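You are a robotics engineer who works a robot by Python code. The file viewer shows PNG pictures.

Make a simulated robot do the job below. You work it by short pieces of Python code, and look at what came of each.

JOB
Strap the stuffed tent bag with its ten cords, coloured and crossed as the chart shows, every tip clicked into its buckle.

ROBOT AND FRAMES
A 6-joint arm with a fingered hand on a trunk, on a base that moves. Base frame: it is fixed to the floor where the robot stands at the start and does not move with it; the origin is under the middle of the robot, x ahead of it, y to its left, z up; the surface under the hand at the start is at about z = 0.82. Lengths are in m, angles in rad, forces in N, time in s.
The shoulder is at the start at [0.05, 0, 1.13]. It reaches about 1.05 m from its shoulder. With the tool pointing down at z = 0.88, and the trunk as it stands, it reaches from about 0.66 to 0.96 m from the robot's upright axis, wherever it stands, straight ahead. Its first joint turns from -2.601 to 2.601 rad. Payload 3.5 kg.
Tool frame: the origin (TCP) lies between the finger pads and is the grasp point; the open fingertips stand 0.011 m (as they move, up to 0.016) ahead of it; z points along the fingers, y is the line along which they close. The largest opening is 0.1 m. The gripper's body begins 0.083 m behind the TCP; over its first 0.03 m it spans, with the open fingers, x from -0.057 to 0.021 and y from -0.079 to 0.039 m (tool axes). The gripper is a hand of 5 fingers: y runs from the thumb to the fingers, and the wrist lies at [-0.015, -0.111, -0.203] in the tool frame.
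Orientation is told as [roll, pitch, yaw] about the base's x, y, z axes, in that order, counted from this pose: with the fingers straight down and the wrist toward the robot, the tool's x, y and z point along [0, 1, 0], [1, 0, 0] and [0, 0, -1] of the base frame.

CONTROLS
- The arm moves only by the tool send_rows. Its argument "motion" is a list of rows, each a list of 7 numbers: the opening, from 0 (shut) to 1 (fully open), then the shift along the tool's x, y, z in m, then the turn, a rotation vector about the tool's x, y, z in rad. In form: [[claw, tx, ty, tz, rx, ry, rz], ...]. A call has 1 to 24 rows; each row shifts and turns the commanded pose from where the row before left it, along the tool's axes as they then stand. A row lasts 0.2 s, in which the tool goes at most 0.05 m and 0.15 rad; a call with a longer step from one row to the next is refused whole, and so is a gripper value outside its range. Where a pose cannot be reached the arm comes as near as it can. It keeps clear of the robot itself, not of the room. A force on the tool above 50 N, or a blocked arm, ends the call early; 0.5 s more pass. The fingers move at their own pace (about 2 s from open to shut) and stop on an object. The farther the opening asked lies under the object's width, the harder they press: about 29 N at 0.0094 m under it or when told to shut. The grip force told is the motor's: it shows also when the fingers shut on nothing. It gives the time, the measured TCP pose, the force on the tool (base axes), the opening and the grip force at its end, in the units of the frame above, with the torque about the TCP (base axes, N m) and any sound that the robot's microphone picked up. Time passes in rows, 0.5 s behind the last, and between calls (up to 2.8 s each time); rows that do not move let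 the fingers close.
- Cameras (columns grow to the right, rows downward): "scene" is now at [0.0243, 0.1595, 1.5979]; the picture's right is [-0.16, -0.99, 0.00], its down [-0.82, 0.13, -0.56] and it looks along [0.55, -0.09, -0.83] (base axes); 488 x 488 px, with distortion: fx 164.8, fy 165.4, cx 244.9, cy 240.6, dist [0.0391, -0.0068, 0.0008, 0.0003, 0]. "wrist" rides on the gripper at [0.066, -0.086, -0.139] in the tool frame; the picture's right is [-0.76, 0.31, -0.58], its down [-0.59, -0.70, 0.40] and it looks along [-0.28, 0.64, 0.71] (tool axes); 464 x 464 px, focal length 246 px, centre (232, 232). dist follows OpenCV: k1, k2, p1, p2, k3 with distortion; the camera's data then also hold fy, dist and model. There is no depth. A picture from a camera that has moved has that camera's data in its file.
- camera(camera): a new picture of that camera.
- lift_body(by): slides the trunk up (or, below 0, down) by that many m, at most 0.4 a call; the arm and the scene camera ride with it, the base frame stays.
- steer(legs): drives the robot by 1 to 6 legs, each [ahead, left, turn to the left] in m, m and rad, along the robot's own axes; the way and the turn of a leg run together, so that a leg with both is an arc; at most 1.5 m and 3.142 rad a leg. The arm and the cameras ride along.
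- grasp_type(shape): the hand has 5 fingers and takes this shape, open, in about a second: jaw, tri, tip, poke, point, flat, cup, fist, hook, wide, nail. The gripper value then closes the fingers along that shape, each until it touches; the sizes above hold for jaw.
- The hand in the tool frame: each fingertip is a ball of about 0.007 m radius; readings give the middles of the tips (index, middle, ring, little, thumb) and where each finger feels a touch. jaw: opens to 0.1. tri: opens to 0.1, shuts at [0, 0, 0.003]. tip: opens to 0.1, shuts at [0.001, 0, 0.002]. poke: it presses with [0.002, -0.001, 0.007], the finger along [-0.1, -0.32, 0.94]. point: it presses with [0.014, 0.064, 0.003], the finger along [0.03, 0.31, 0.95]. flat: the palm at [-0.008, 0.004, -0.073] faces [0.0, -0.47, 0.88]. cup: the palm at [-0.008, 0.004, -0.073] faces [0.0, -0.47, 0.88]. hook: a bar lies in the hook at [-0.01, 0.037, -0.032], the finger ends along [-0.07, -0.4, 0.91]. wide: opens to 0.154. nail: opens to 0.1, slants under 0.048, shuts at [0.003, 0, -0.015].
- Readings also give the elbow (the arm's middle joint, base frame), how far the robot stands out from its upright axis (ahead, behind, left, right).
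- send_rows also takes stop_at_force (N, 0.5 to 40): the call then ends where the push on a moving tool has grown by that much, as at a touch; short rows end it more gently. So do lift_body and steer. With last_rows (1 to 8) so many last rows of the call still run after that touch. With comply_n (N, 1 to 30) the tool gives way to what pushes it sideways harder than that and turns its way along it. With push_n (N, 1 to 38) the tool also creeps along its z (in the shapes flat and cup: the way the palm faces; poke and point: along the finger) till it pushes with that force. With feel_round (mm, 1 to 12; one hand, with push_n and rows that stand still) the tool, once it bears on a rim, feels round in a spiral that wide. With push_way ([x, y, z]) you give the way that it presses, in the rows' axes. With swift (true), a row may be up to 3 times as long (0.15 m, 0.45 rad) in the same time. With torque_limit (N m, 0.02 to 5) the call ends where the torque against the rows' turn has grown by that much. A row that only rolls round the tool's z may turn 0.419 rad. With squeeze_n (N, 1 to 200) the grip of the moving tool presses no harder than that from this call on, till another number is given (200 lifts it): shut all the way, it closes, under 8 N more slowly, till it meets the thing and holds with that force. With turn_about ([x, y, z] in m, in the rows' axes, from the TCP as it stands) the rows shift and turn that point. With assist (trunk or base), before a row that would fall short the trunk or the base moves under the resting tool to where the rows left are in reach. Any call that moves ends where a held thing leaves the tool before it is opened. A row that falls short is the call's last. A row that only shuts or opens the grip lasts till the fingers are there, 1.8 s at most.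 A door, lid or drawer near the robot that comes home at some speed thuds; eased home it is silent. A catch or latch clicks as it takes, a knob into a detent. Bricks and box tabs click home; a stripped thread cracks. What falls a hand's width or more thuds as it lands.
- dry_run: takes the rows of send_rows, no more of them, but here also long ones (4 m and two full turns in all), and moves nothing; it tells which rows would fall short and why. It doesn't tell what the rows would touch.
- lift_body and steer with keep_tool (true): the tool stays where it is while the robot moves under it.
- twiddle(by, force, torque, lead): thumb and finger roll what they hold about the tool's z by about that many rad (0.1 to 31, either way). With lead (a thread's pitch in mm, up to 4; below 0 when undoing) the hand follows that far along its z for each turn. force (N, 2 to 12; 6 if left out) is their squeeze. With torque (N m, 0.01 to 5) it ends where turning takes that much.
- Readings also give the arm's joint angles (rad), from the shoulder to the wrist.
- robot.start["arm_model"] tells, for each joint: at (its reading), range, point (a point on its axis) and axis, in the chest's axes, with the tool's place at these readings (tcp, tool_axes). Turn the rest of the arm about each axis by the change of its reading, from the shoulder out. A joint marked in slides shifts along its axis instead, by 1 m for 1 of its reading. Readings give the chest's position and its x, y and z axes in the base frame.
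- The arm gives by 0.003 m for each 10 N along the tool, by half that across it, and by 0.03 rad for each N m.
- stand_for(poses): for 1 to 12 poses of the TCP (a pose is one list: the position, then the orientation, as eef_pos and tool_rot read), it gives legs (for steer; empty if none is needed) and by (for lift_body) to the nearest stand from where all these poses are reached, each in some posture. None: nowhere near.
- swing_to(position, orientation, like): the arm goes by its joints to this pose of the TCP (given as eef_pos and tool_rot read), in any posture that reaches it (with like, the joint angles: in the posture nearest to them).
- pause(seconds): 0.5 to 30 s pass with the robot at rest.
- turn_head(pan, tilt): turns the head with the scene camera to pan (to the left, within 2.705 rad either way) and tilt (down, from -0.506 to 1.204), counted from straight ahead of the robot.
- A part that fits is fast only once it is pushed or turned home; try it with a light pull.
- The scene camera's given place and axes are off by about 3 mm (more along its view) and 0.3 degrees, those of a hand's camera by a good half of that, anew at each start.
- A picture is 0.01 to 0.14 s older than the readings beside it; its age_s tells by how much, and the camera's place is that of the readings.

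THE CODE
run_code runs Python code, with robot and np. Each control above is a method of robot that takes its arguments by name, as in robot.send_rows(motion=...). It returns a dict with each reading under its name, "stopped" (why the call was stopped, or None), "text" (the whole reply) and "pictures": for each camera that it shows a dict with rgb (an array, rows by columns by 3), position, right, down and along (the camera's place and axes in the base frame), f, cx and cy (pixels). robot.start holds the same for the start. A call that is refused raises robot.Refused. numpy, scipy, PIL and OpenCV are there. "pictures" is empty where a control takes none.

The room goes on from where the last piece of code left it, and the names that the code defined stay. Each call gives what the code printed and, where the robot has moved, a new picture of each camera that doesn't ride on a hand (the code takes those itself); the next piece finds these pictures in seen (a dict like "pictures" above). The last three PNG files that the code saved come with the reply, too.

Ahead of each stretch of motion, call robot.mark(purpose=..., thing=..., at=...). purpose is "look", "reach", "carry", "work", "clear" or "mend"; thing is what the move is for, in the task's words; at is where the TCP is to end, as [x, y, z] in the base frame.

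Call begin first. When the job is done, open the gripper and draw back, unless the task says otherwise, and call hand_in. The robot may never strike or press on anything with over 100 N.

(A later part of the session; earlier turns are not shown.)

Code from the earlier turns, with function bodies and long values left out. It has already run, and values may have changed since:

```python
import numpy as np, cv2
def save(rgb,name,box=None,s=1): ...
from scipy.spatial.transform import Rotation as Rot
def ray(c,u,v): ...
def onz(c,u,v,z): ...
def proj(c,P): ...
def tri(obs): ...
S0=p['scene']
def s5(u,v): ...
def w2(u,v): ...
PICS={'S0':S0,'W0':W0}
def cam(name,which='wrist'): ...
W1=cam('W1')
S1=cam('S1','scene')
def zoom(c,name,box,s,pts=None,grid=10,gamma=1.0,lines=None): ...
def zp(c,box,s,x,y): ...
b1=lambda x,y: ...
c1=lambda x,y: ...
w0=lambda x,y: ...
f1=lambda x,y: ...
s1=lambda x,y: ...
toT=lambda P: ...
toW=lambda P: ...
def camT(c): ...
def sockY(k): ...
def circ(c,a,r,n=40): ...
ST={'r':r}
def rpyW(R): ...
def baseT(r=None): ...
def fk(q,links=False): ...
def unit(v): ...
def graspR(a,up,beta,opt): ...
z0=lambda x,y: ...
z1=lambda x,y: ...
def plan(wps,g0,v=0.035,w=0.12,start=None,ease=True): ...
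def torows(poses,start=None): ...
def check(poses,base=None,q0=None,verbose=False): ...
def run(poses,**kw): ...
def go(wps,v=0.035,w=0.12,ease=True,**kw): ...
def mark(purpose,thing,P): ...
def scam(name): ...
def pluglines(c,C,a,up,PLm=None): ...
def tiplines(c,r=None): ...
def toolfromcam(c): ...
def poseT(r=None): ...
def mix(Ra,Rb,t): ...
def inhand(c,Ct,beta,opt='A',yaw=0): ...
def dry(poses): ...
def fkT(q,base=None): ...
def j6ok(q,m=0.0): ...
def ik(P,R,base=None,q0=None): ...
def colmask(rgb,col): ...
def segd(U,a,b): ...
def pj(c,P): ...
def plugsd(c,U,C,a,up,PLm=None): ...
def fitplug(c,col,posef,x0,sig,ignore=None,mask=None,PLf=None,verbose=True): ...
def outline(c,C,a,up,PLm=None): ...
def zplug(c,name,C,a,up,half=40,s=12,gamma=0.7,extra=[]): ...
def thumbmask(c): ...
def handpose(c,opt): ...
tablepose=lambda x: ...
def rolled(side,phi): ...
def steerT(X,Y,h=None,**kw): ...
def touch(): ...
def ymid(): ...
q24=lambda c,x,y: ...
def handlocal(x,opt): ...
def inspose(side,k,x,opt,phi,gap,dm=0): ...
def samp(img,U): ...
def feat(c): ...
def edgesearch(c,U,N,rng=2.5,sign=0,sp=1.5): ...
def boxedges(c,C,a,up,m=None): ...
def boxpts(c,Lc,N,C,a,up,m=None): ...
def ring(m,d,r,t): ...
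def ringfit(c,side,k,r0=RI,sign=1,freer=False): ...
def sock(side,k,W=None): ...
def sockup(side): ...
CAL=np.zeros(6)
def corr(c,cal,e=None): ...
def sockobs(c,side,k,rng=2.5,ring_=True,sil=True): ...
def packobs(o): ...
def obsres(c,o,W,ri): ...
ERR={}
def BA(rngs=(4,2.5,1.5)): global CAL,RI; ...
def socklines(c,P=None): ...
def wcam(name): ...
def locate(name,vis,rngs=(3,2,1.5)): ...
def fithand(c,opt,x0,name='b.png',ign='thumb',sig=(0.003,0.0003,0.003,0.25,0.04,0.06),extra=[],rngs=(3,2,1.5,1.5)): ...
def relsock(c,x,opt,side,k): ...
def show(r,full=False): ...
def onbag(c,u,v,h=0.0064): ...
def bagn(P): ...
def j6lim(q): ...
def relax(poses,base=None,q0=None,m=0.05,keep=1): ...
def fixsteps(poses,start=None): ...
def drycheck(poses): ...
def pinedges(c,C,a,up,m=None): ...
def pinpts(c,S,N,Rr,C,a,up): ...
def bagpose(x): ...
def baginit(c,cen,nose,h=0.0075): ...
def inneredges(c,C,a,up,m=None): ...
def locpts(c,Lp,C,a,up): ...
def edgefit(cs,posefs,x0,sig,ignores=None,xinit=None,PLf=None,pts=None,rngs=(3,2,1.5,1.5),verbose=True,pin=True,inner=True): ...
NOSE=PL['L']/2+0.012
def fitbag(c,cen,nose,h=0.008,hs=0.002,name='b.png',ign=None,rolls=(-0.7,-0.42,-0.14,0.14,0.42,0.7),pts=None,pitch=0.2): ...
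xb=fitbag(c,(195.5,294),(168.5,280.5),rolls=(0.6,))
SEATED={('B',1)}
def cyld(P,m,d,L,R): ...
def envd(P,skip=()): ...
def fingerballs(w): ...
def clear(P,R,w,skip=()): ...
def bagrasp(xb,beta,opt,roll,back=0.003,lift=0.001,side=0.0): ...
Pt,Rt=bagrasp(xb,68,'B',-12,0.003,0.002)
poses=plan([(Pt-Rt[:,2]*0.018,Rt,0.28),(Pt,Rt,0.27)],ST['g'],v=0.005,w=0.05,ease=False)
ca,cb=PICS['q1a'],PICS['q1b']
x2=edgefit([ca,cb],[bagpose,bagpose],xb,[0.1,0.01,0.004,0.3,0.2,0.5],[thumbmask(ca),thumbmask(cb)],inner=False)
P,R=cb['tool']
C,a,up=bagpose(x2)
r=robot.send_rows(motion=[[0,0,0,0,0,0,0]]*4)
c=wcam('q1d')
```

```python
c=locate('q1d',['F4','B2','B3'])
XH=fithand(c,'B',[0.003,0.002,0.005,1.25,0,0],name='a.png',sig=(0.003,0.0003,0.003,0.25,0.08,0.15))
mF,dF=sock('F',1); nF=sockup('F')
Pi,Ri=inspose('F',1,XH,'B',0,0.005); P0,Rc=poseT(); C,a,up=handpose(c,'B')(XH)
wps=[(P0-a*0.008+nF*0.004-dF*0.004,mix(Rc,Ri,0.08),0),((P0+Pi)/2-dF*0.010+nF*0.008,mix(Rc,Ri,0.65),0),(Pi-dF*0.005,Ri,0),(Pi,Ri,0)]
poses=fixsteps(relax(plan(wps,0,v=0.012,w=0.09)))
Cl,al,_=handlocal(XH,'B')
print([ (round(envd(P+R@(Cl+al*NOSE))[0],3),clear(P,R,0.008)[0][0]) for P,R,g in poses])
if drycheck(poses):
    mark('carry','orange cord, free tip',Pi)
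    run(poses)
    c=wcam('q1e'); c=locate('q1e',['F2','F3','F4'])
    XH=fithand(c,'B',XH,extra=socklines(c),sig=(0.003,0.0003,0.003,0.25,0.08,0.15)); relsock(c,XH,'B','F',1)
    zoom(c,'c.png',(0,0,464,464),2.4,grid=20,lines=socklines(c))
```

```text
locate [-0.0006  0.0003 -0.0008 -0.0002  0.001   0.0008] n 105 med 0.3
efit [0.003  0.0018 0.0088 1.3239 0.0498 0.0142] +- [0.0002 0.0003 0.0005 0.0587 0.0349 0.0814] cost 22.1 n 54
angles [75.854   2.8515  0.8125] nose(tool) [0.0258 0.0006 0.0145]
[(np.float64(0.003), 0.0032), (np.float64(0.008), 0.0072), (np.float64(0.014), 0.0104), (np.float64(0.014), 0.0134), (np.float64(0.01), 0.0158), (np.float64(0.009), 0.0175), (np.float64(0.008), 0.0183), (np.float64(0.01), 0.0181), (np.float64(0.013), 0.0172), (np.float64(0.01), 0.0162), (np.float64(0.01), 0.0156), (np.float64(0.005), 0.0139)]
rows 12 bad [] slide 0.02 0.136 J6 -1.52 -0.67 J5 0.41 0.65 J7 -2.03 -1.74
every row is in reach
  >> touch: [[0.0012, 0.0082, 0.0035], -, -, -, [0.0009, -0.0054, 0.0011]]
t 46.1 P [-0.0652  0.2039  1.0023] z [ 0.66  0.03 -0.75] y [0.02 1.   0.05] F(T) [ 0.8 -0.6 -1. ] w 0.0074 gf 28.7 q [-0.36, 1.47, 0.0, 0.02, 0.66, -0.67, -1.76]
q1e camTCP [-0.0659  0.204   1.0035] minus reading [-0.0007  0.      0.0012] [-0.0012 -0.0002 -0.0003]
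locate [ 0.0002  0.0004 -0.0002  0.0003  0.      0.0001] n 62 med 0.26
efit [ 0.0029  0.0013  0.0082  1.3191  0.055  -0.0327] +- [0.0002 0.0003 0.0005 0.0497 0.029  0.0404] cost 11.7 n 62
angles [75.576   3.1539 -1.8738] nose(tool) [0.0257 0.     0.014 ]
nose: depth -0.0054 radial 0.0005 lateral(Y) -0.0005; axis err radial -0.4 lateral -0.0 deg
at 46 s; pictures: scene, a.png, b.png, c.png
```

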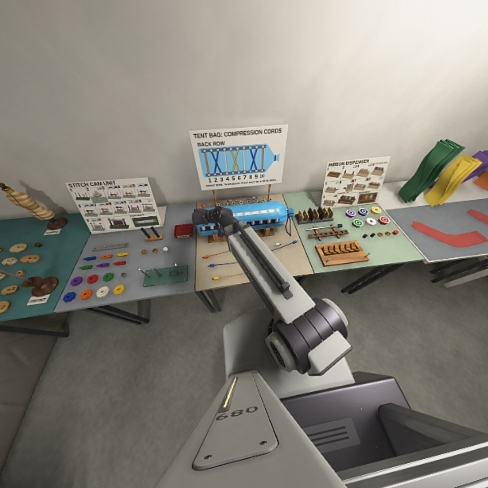

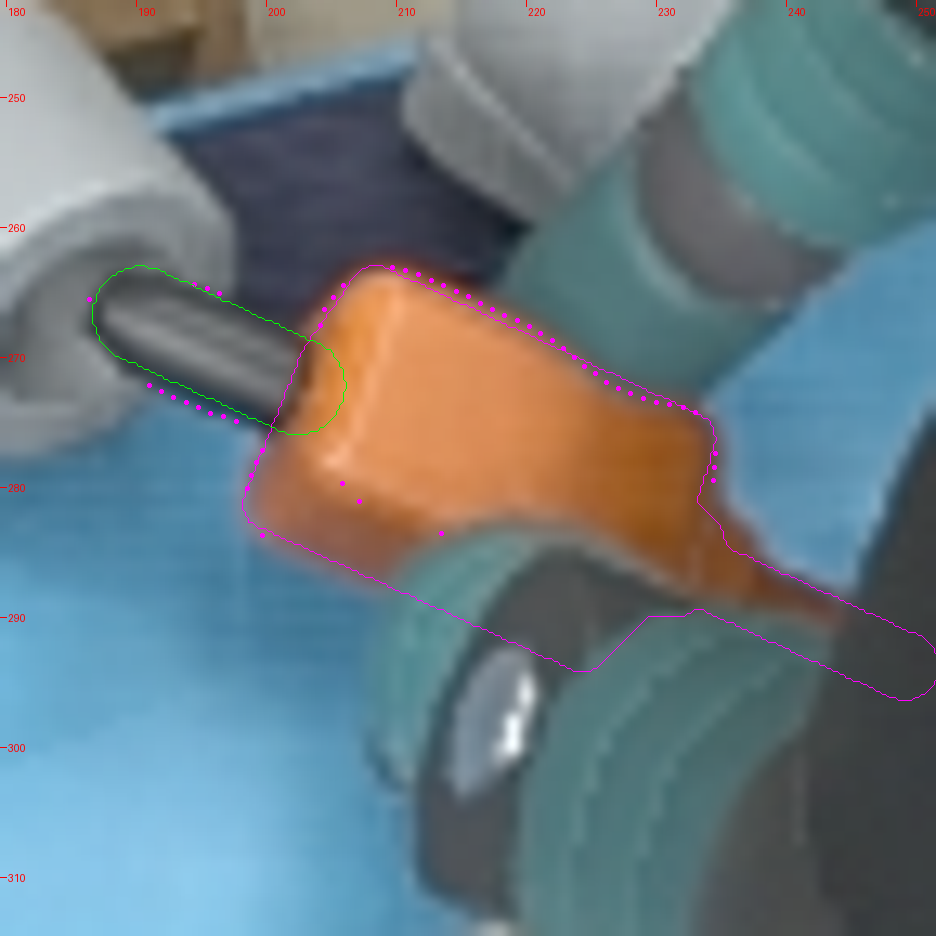

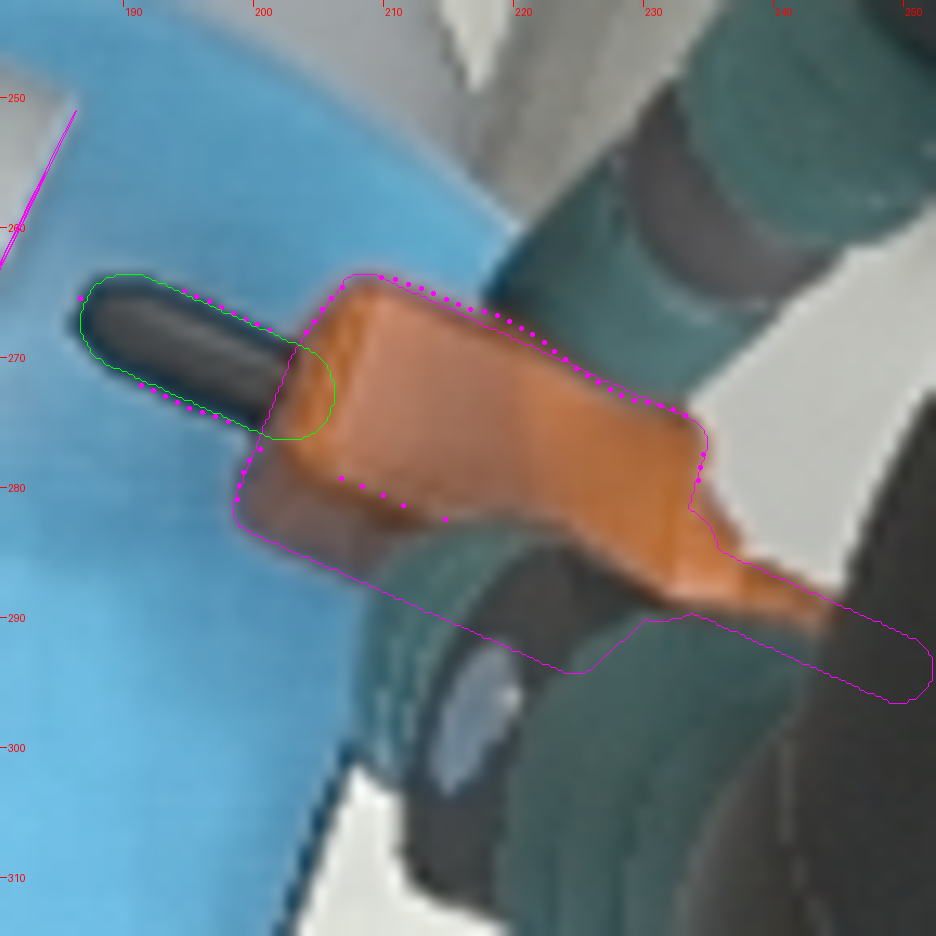

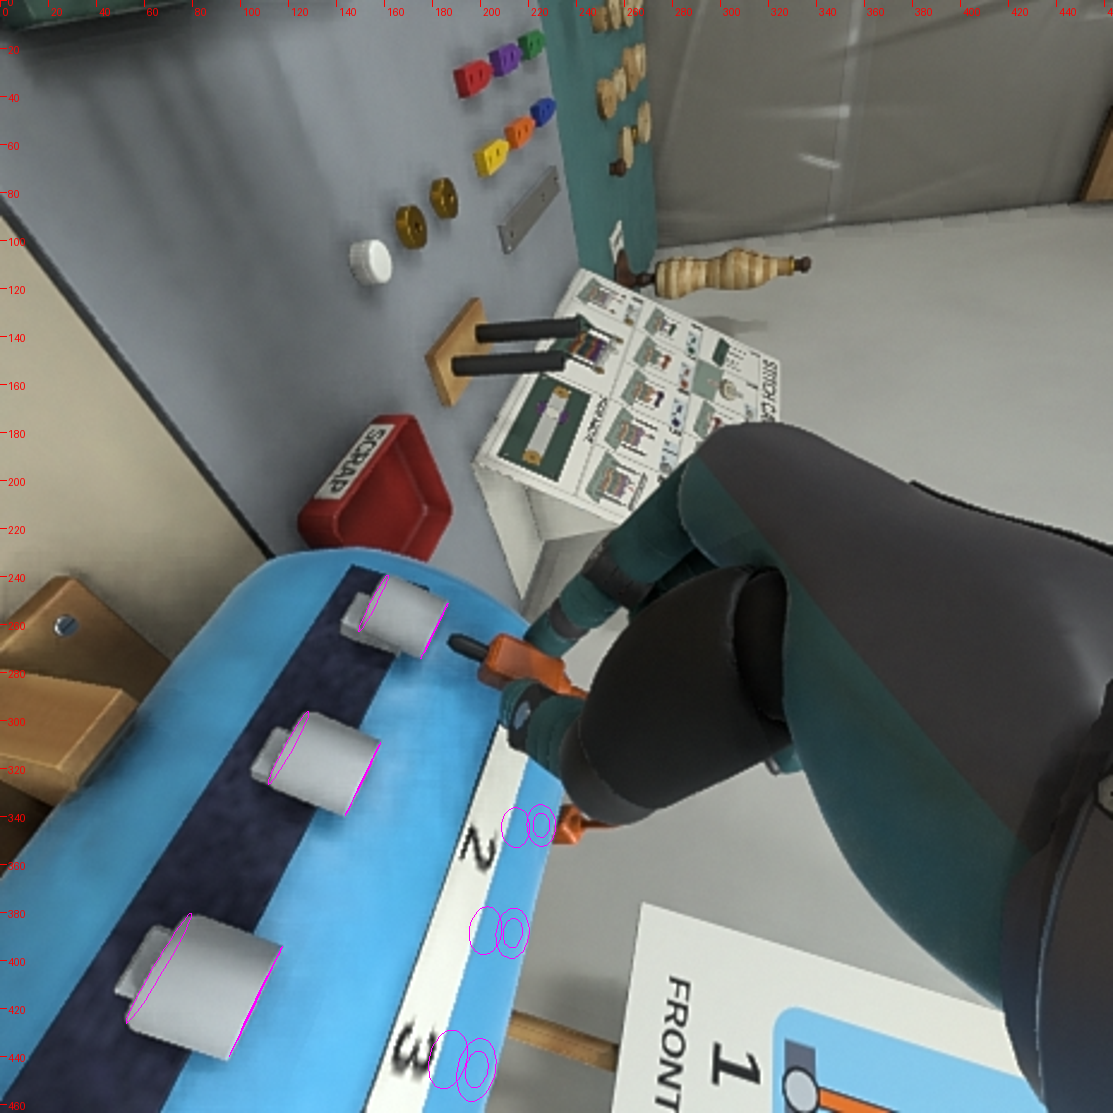

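```python
def press(side,k,x,opt,thing,depth=0.0175,force=16,align=True):
    m,d=sock(side,k); P0,Rc=poseT(); C,a,up=handlocal(x,opt)
    ax=np.cross(Rc@a,d); R1=Rot.from_rotvec(ax).as_matrix()@Rc if align and np.linalg.norm(ax)>0.02 else Rc
    nl=C+a*NOSE; d0=(P0+Rc@nl-m)@d
    at=lambda s:m+d*s-R1@nl
    s1=min(max(d0+0.002,-0.002),depth)
    poses=plan([(at(s1),R1,0)],0,v=0.004,w=0.04,ease=False); s=s1
    while s<depth-1e-6:
        s=min(depth,s+(0.003 if s<0.006 else 0.0015)); poses.append((at(s),R1,0))
    Q,bad=check(poses); assert not bad
    mark('work',thing,at(0.012)); r=run(poses,stop_at_force=force)
    return r
r=press('F',1,XH,'B','orange cord tip into front buckle 1')
c=wcam('q1f'); c=locate('q1f',['F2','F3'])
x=fithand(c,'B',XH,extra=socklines(c),sig=(0.003,0.0003,0.003,0.25,0.08,0.15)); relsock(c,x,'B','F',1)
```

```text
rows 11 bad [] slide 0.01 0.019 J6 -0.66 -0.63 J5 0.66 0.68 J7 -1.78 -1.76
  >> touch: [[0.0012, 0.0099, 0.0024], -, -, -, [0.0004, -0.0037, 0.0016]]
  >> heard: snap
t 48.7 P [-0.0753  0.2031  0.9878] z [ 0.67  0.03 -0.75] y [0.02 1.   0.05] F(T) [7.1 3.1 9.9] w 0.0082 gf 28.6 q [-0.37, 1.44, 0.0, 0.01, 0.69, -0.63, -1.8]
q1f camTCP [-0.0745  0.204   0.9866] minus reading [ 0.0008  0.0009 -0.0012] [ 0.0045  0.0016 -0.0011]
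locate [ 0.0003  0.0003  0.0005  0.     -0.0004  0.0002] n 46 med 0.18
efit [ 0.0012  0.0031  0.0071  1.1608 -0.0673 -0.2664] +- [0.0003 0.0003 0.0007 0.0376 0.0262 0.0858] cost 10.6 n 39
angles [ 66.5094  -3.8564 -15.2618] nose(tool) [0.0228 0.0047 0.0163]
nose: depth 0.0102 radial -0.0047 lateral(Y) 0.0042; axis err radial -9.0 lateral 7.4 deg
at 49 s; pictures: scene, b.png
```

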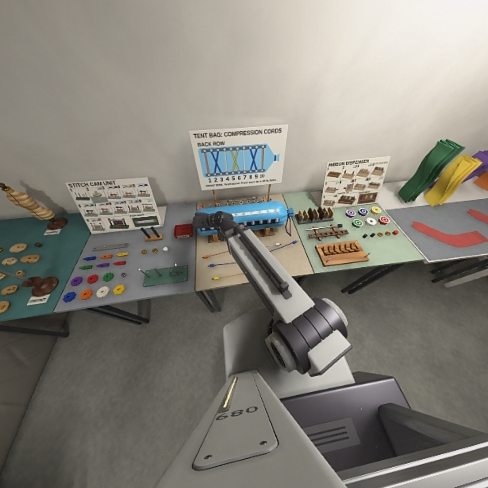

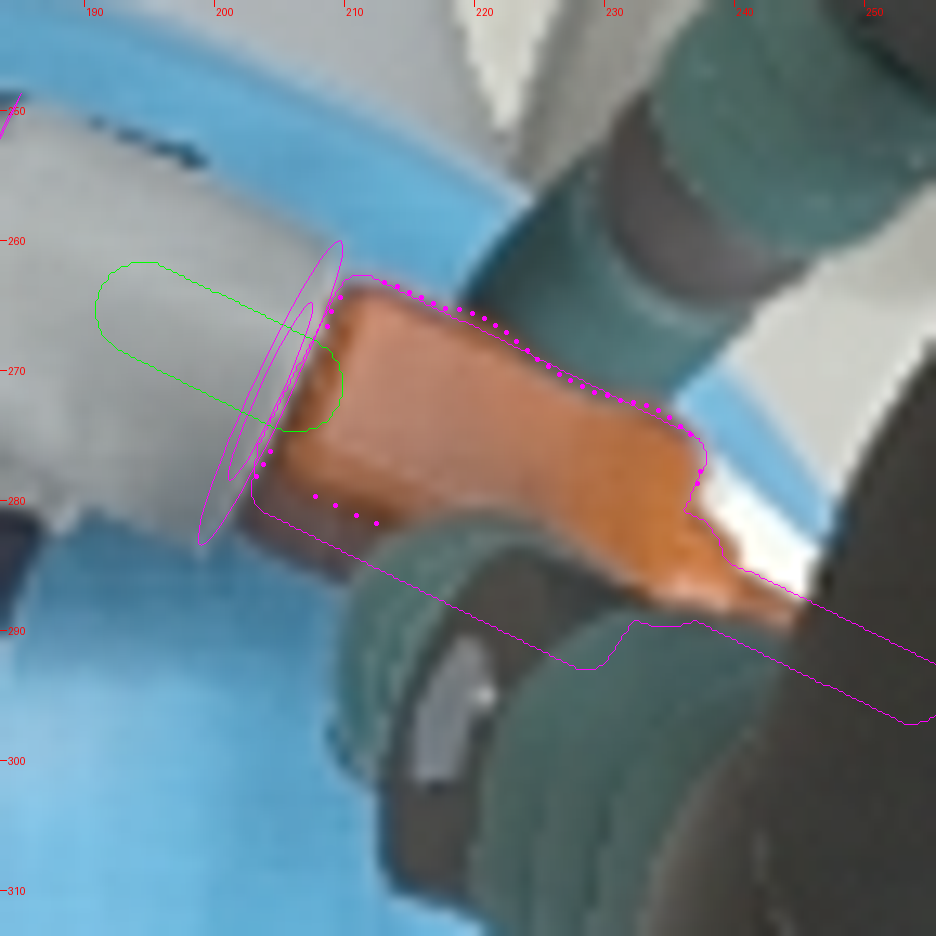

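```python
SEATED.add(('F',1))
s=scam('s1g'); 
def toolgrid(s,P,R,x=0.0):
    L=[]
    for y in np.arange(-0.16,0.061,0.02): L.append((proj(s,[P+R@[x,y,z] for z in np.linspace(-0.26,0.02,8)]),(255,255,0) if abs(y)<1e-6 or abs(y+0.1)<1e-6 else (255,0,255)))
    for z in np.arange(-0.26,0.021,0.02): L.append((proj(s,[P+R@[x,y,z] for y in np.linspace(-0.16,0.06,8)]),(255,255,0) if abs(z)<1e-6 or abs(z+0.1)<1e-6 or abs(z+0.2)<1e-6 else (255,0,255)))
    return L
for sn,cn,box,fn in(('s10d','p10d',(262,143,330,211),'a.png'),('s1e','p1e',(208,118,276,186),'b.png'),('s1i','p1i',(190,155,258,223),'c.png')):
    P,R=PICS[cn]['tool']; ss=PICS[sn]; print(sn,'view in tool',R.T@unit(P+R@[0,-0.05,-0.1]-ss['position']))
    zoom(ss,fn,box,16,lines=toolgrid(ss,P,R,-0.012),gamma=0.6)
```

```text
s10d view in tool [-0.7676 -0.0405  0.6397]
s1e view in tool [-0.7805 -0.0993  0.6172]
s1i view in tool [-0.9065  0.1687  0.3871]
at 49 s; pictures: a.png, b.png, c.png
```

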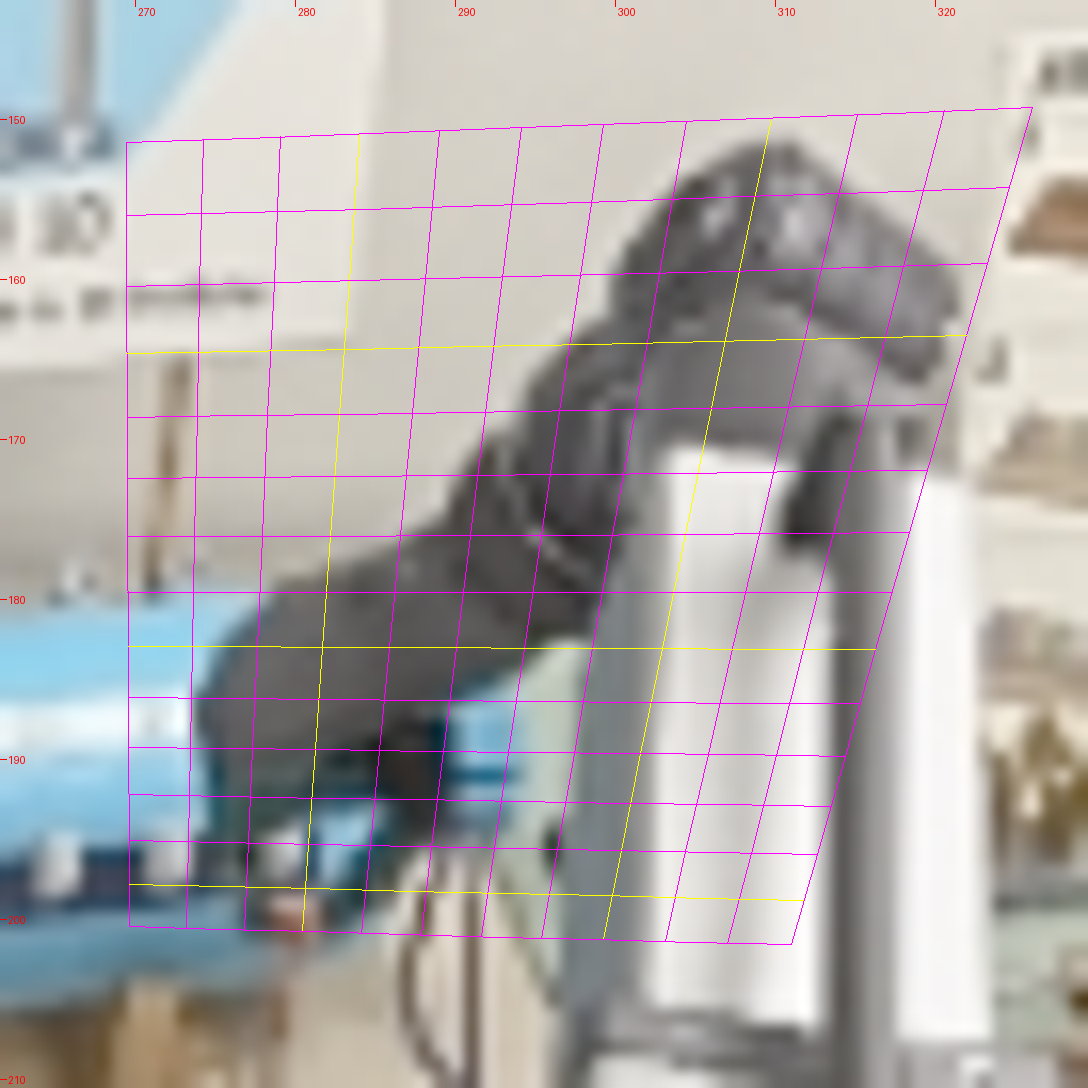

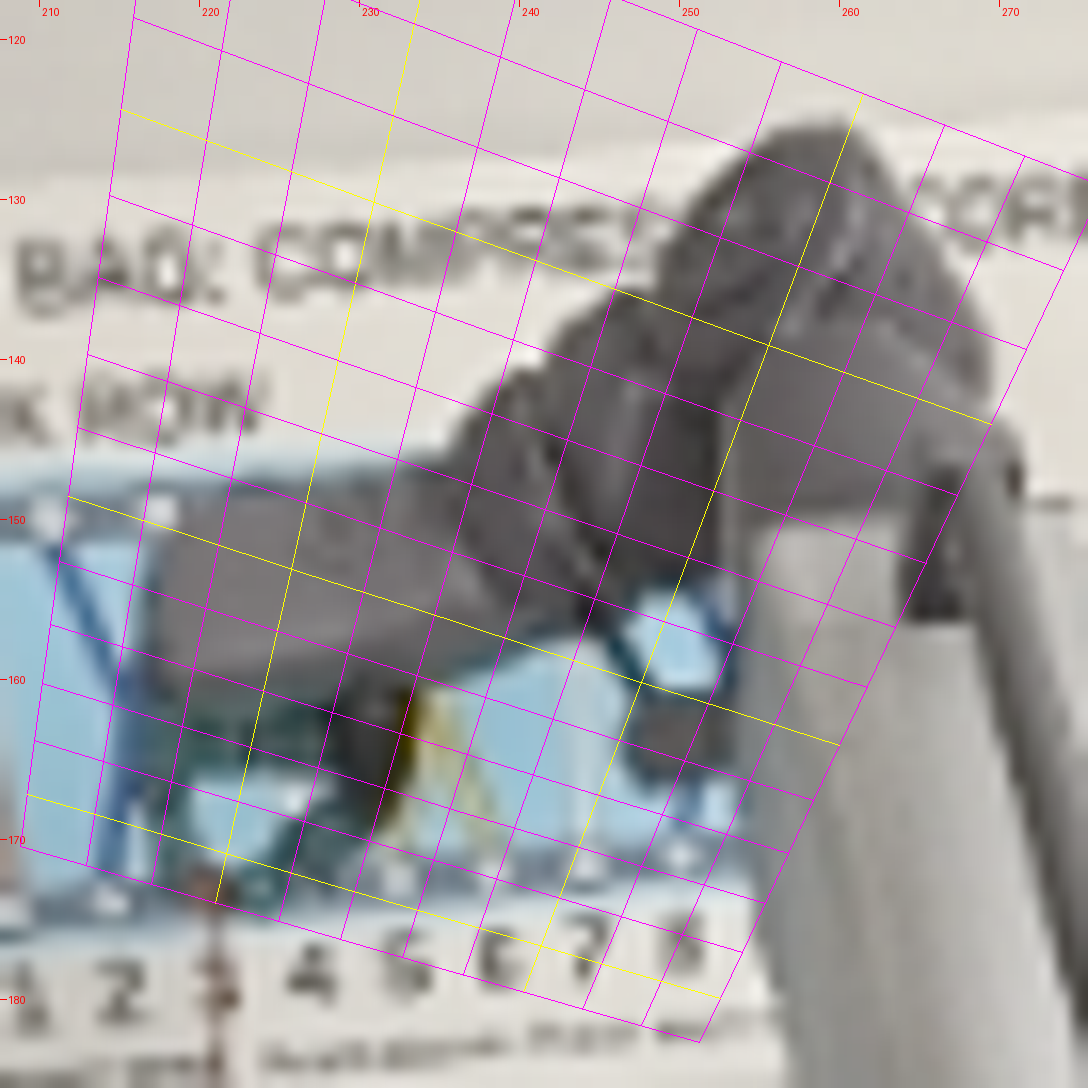

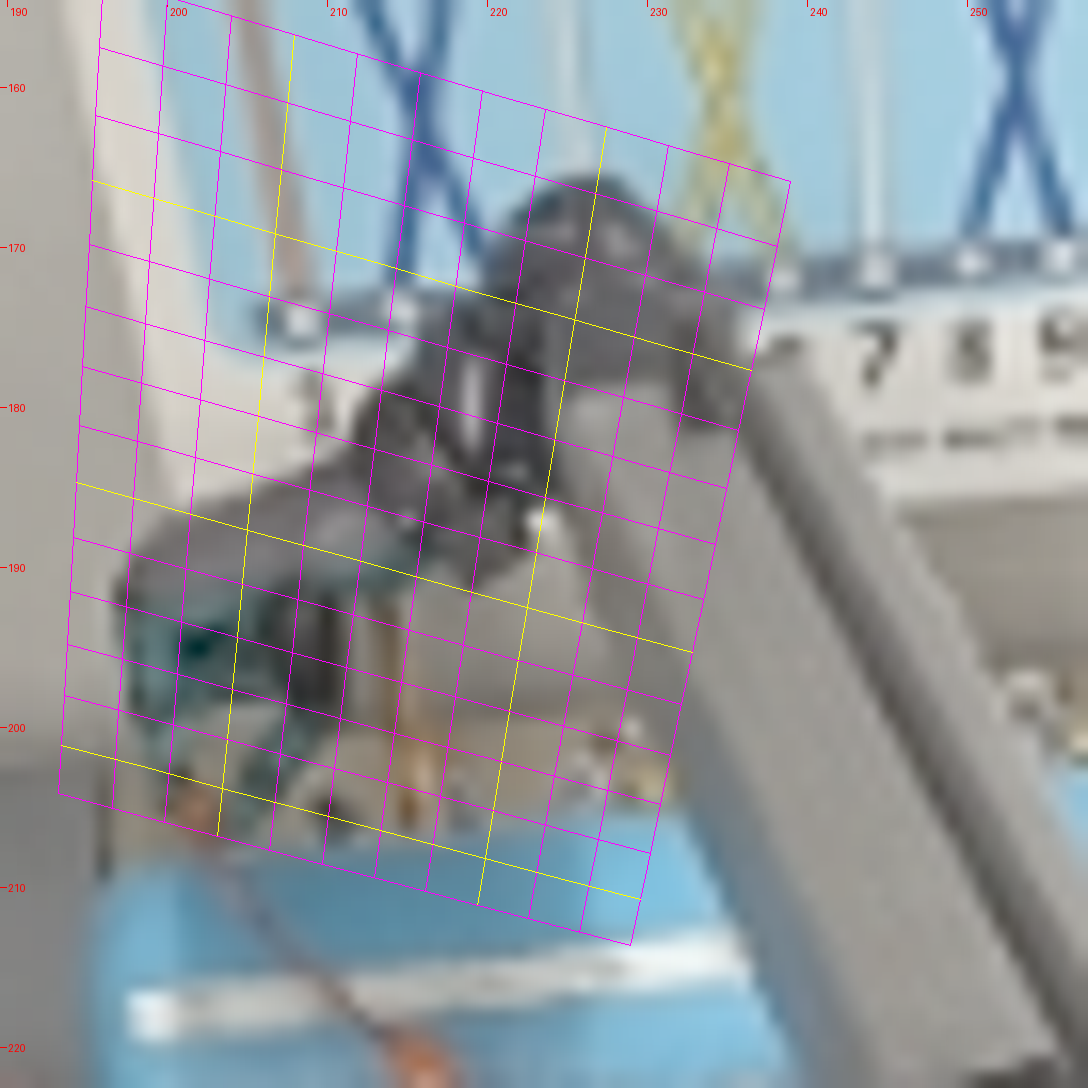

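```python
BA(rngs=(1.5,))
K=lambda nm:corr(PICS[nm],CAL,ERR.get(nm))
def o24(nm,x,y): return zp(K(nm),(0,0),2.4,x,y)
oT1=lambda q:(K('T1'),)+tuple(q[1:]); oT0=lambda q:(K('T0'),)+tuple(q[1:])
print('chart BL',tri([oT1(f1(267,163)),o24('p10d',915,398),o24('p1e',461,698),o24('q1e',642,903)]))
print('chart BR',tri([oT0(w0(877,368)),(camT(S0),)+s5(652,376)[1:],(PICS['s1e'],282.8,184.3)]))
print('chart F1',tri([oT1(zp(W1,(140,0),5,90,225)),o24('p10d',1048,418),o24('q1e',802,1086)]))
print('chart F4',tri([oT1(zp(W1,(140,0),5,334,462)),o24('p1e',591,951)]))
print('chart B4',tri([oT1(zp(W1,(140,0),5,574,115)),o24('p1e',871,905)]))
e5=lambda x,y:zp(K('p1e'),(40,260),5,x,y)
print('foot corners',[onz(*e5(*q),0.83).round(3) for q in((368,477),(345,545),(634,557),(622,622))],'post',onz(*e5(392,508),0.83))
print('table back',[onz(*q,0.82).round(3) for q in(e5(686,278),e5(582,1000),oT1(b1(265,87)),oT0(w0(888,567)))])
for n,q in dict(yL=e5(432,920),yLn=e5(450,826),wL=e5(545,915),wLn=e5(555,828),wR=oT1(b1(896,630)),wRn=oT1(b1(924,653)),wR0=oT0(w0(469,356)),yR=oT1(b1(893,690)),yRn=oT1(b1(916,716)),yR0=oT0(w0(470,427)),bD=oT0(w0(738,748)),bDn=oT0(w0(767,764))).items(): print(n,onz(*q,0.8264))
i4=lambda x,y:zp(K('p1i'),(0,180),4,x,y)
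print('blue C L',onz(*i4(909,900),0.8264),onz(*i4(895,800),0.8264),onz(*e5(190,1015),0.822))
zoom(K('q1a'),'a.png',(100,380,300,464),6,gamma=0.7)
zoom(K('p10d'),'b.png',(300,330,400,464),8,gamma=0.7)
zoom(PICS['s1g'],'c.png',(180,175,300,255),9,gamma=0.8)
```

```text
CAL [ 0.0007 -0.0009 -0.0017 -0.0035 -0.0028  0.0002] +- [0.0003 0.0003 0.0004 0.0009 0.0009 0.0011]
{'xF': -0.0781, 'zF': 0.9711, 'xB': 0.0768, 'zB': 0.9714, 'y0': -0.0007, 'yaw': 0.0011, 'sp': 0.0461, 'tilt': 0.6039, 'R': 0.0092, 'L': 0.0196} 0.0055 +- [0.0003 0.0004 0.0004 0.0004 0.0003 0.0011 0.     0.0046 0.     0.0001]
T0 181 0.14 [-0.     -0.0001  0.0003  0.0003 -0.0005 -0.0001]
T1 420 0.11 [-0.0002 -0.0001  0.0001  0.0001  0.0003 -0.0002]
p10a2 43 0.27 [ 0.0001  0.0006 -0.     -0.0002  0.      0.0008]
p10d 112 0.14 [ 0.0003 -0.0003  0.0003 -0.0004 -0.0005 -0.0001]
p1e 272 0.17 [ 0.0005 -0.0008 -0.0002 -0.0013 -0.0007 -0.0007]
p1f 122 0.22 [-0.0009 -0.0001 -0.0002 -0.      0.0007  0.0003]
p1g 95 0.25 [-0.0007  0.0007  0.0001  0.0006  0.0004 -0.    ]
p1h 99 0.22 [ 0.0004  0.0006  0.0003  0.0005 -0.0003 -0.0001]
p1i 98 0.23 [ 0.0006 -0.0004 -0.0002 -0.0003 -0.0003 -0.0004]
q1a 201 0.24 [ 0.0003  0.0004 -0.0001  0.0005 -0.0001 -0.0005]
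q1b 105 0.24 [-0.0003 -0.0002 -0.0003 -0.0003  0.0004  0.0004]
q1d 105 0.24 [-0.0004 -0.0002 -0.0003 -0.0003  0.0005  0.0005]
q1e 62 0.3 [ 0.0001 -0.     -0.0002  0.0001  0.0001 -0.0001]
q1f 46 0.17 [ 0.0003 -0.0002  0.0004 -0.0001 -0.0004 -0.0001]
chart BL (array([0.1691, 0.2049, 1.0124]), [0.0009509153307781119, 0.0008503260275938041, 0.0010036634969541852, 0.0007224797297596567])
chart BR (array([ 0.1475, -0.2908,  1.0237]), [0.005117992798226152, 0.0077899118788124, 0.008547666445871469])
chart F1 (array([0.1927, 0.147 , 1.097 ]), [0.0012978017860626613, 0.0004364940969995282, 0.0015711149249188834])
chart F4 (array([0.1959, 0.0422, 1.0947]), [6.854327248482629e-06, 6.85432724856593e-06])
chart B4 (array([0.2282, 0.0419, 1.2146]), [0.00012656556508016897, 0.0001265655650804414])
foot corners [array([0.153, 0.147, 0.83 ]), array([0.153, 0.124, 0.83 ]), array([0.273, 0.148, 0.83 ]), array([0.272, 0.125, 0.83 ])] post [0.1654 0.1394 0.83  ]
table back [array([0.284, 0.282, 0.82 ]), array([0.288, 0.016, 0.82 ]), array([0.282, 0.279, 0.82 ]), array([ 0.284, -0.367,  0.82 ])]
yL [0.2207 0.0305 0.8264]
yLn [0.2195 0.0544 0.8264]
wL [0.2628 0.0352 0.8264]
wLn [0.2606 0.0585 0.8264]
wR [ 0.2645 -0.146   0.8264]
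wRn [ 0.2646 -0.1679  0.8264]
wR0 [ 0.2677 -0.1434  0.8264]
yR [ 0.2252 -0.1619  0.8264]
yRn [ 0.2207 -0.1814  0.8264]
yR0 [ 0.2246 -0.1579  0.8264]
bD [ 0.1116 -0.3167  0.8264]
bDn [ 0.1097 -0.3319  0.8264]
blue C L [0.1277 0.1666 0.8264] [0.1242 0.1903 0.8264] [0.1554 0.0054 0.822 ]
at 49 s; pictures: a.png, b.png, c.png
```

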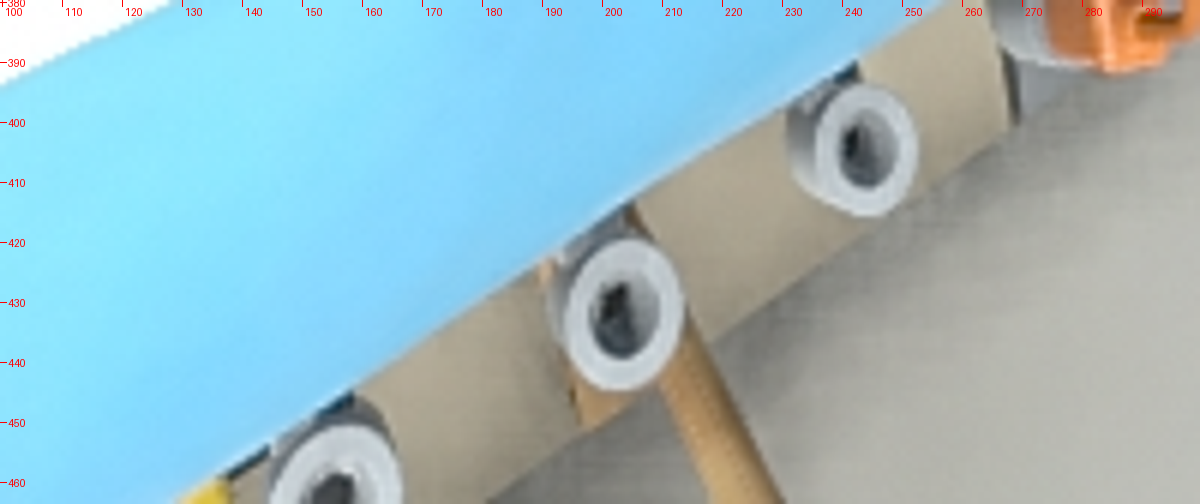

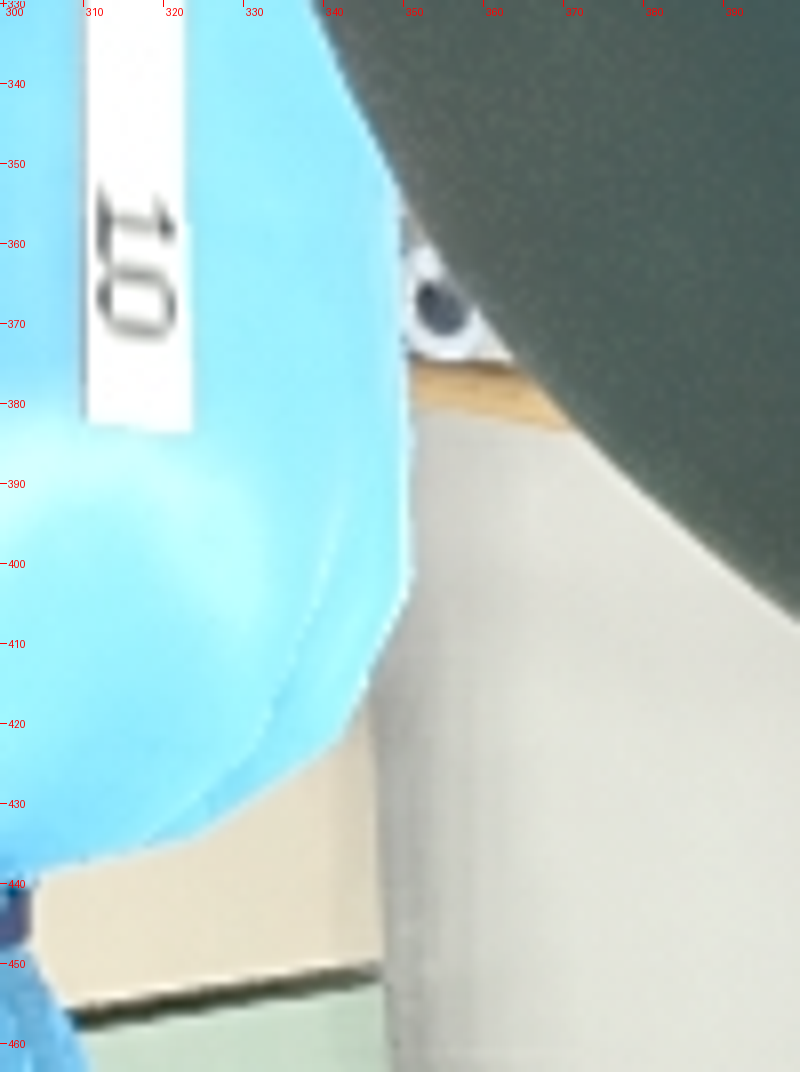

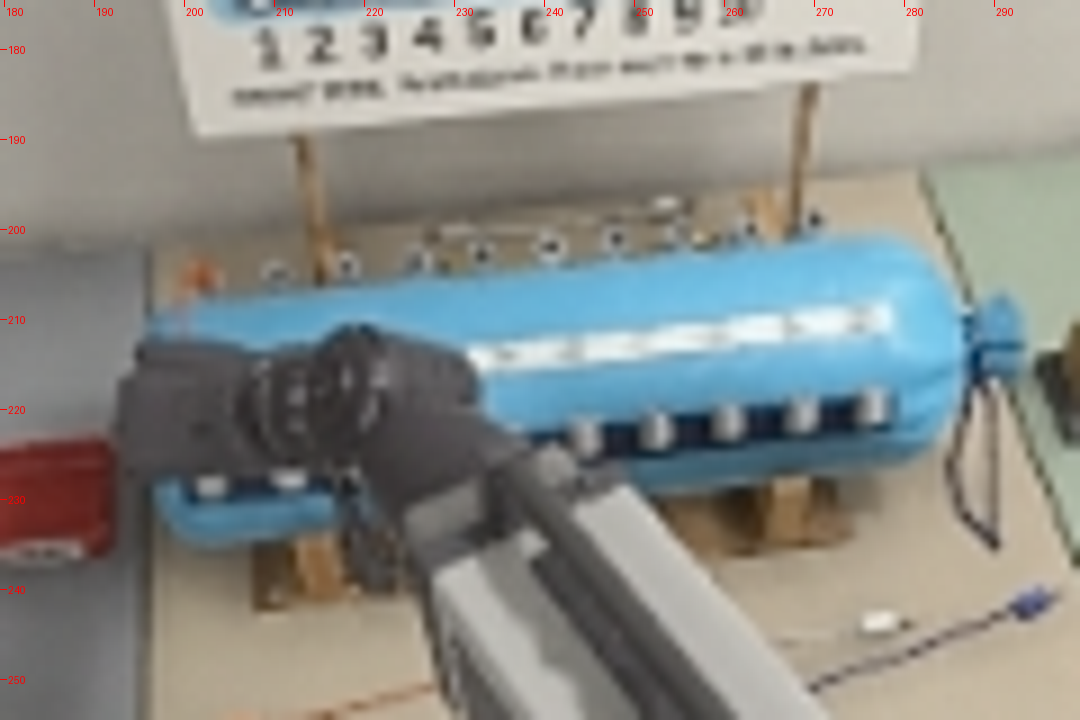

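```python
rows=[]
for nm,pts in(('p1f',[(672,100),(708,15)]),('p1e',[(600,212),(760,62)]),('q1e',[(700,243),(1060,206)])):
    for q in pts:
        o,d=ray(*o24(nm,*q)); n=unit([d[1],-d[0]]); rows.append((n,n@o[:2])); print(nm,o[:2],unit(d[:2]))
A=np.array([n for n,_ in rows]);bb=np.array([x_ for _,x_ in rows]); print(np.linalg.lstsq(A,bb,rcond=None)[0])
zoom(camT(S1),'a.png',(0,0,160,240),5,gamma=0.8)
zoom(PICS['s1g'],'b.png',(0,0,160,260),4,gamma=0.8)
zoom(PICS['s1g'],'c.png',(380,0,488,240),4,gamma=0.8)
```

```text
p1f [0.0052 0.0948] [0.191  0.9816]
p1f [0.0052 0.0948] [0.1901 0.9818]
p1e [-0.0556 -0.0383] [0.2095 0.9778]
p1e [-0.0556 -0.0383] [0.2126 0.9771]
q1e [-0.2103  0.1163] [0.3218 0.9468]
q1e [-0.2103  0.1163] [0.3243 0.9459]
[0.2996 1.6095]
at 49 s; pictures: a.png, b.png, c.png
```

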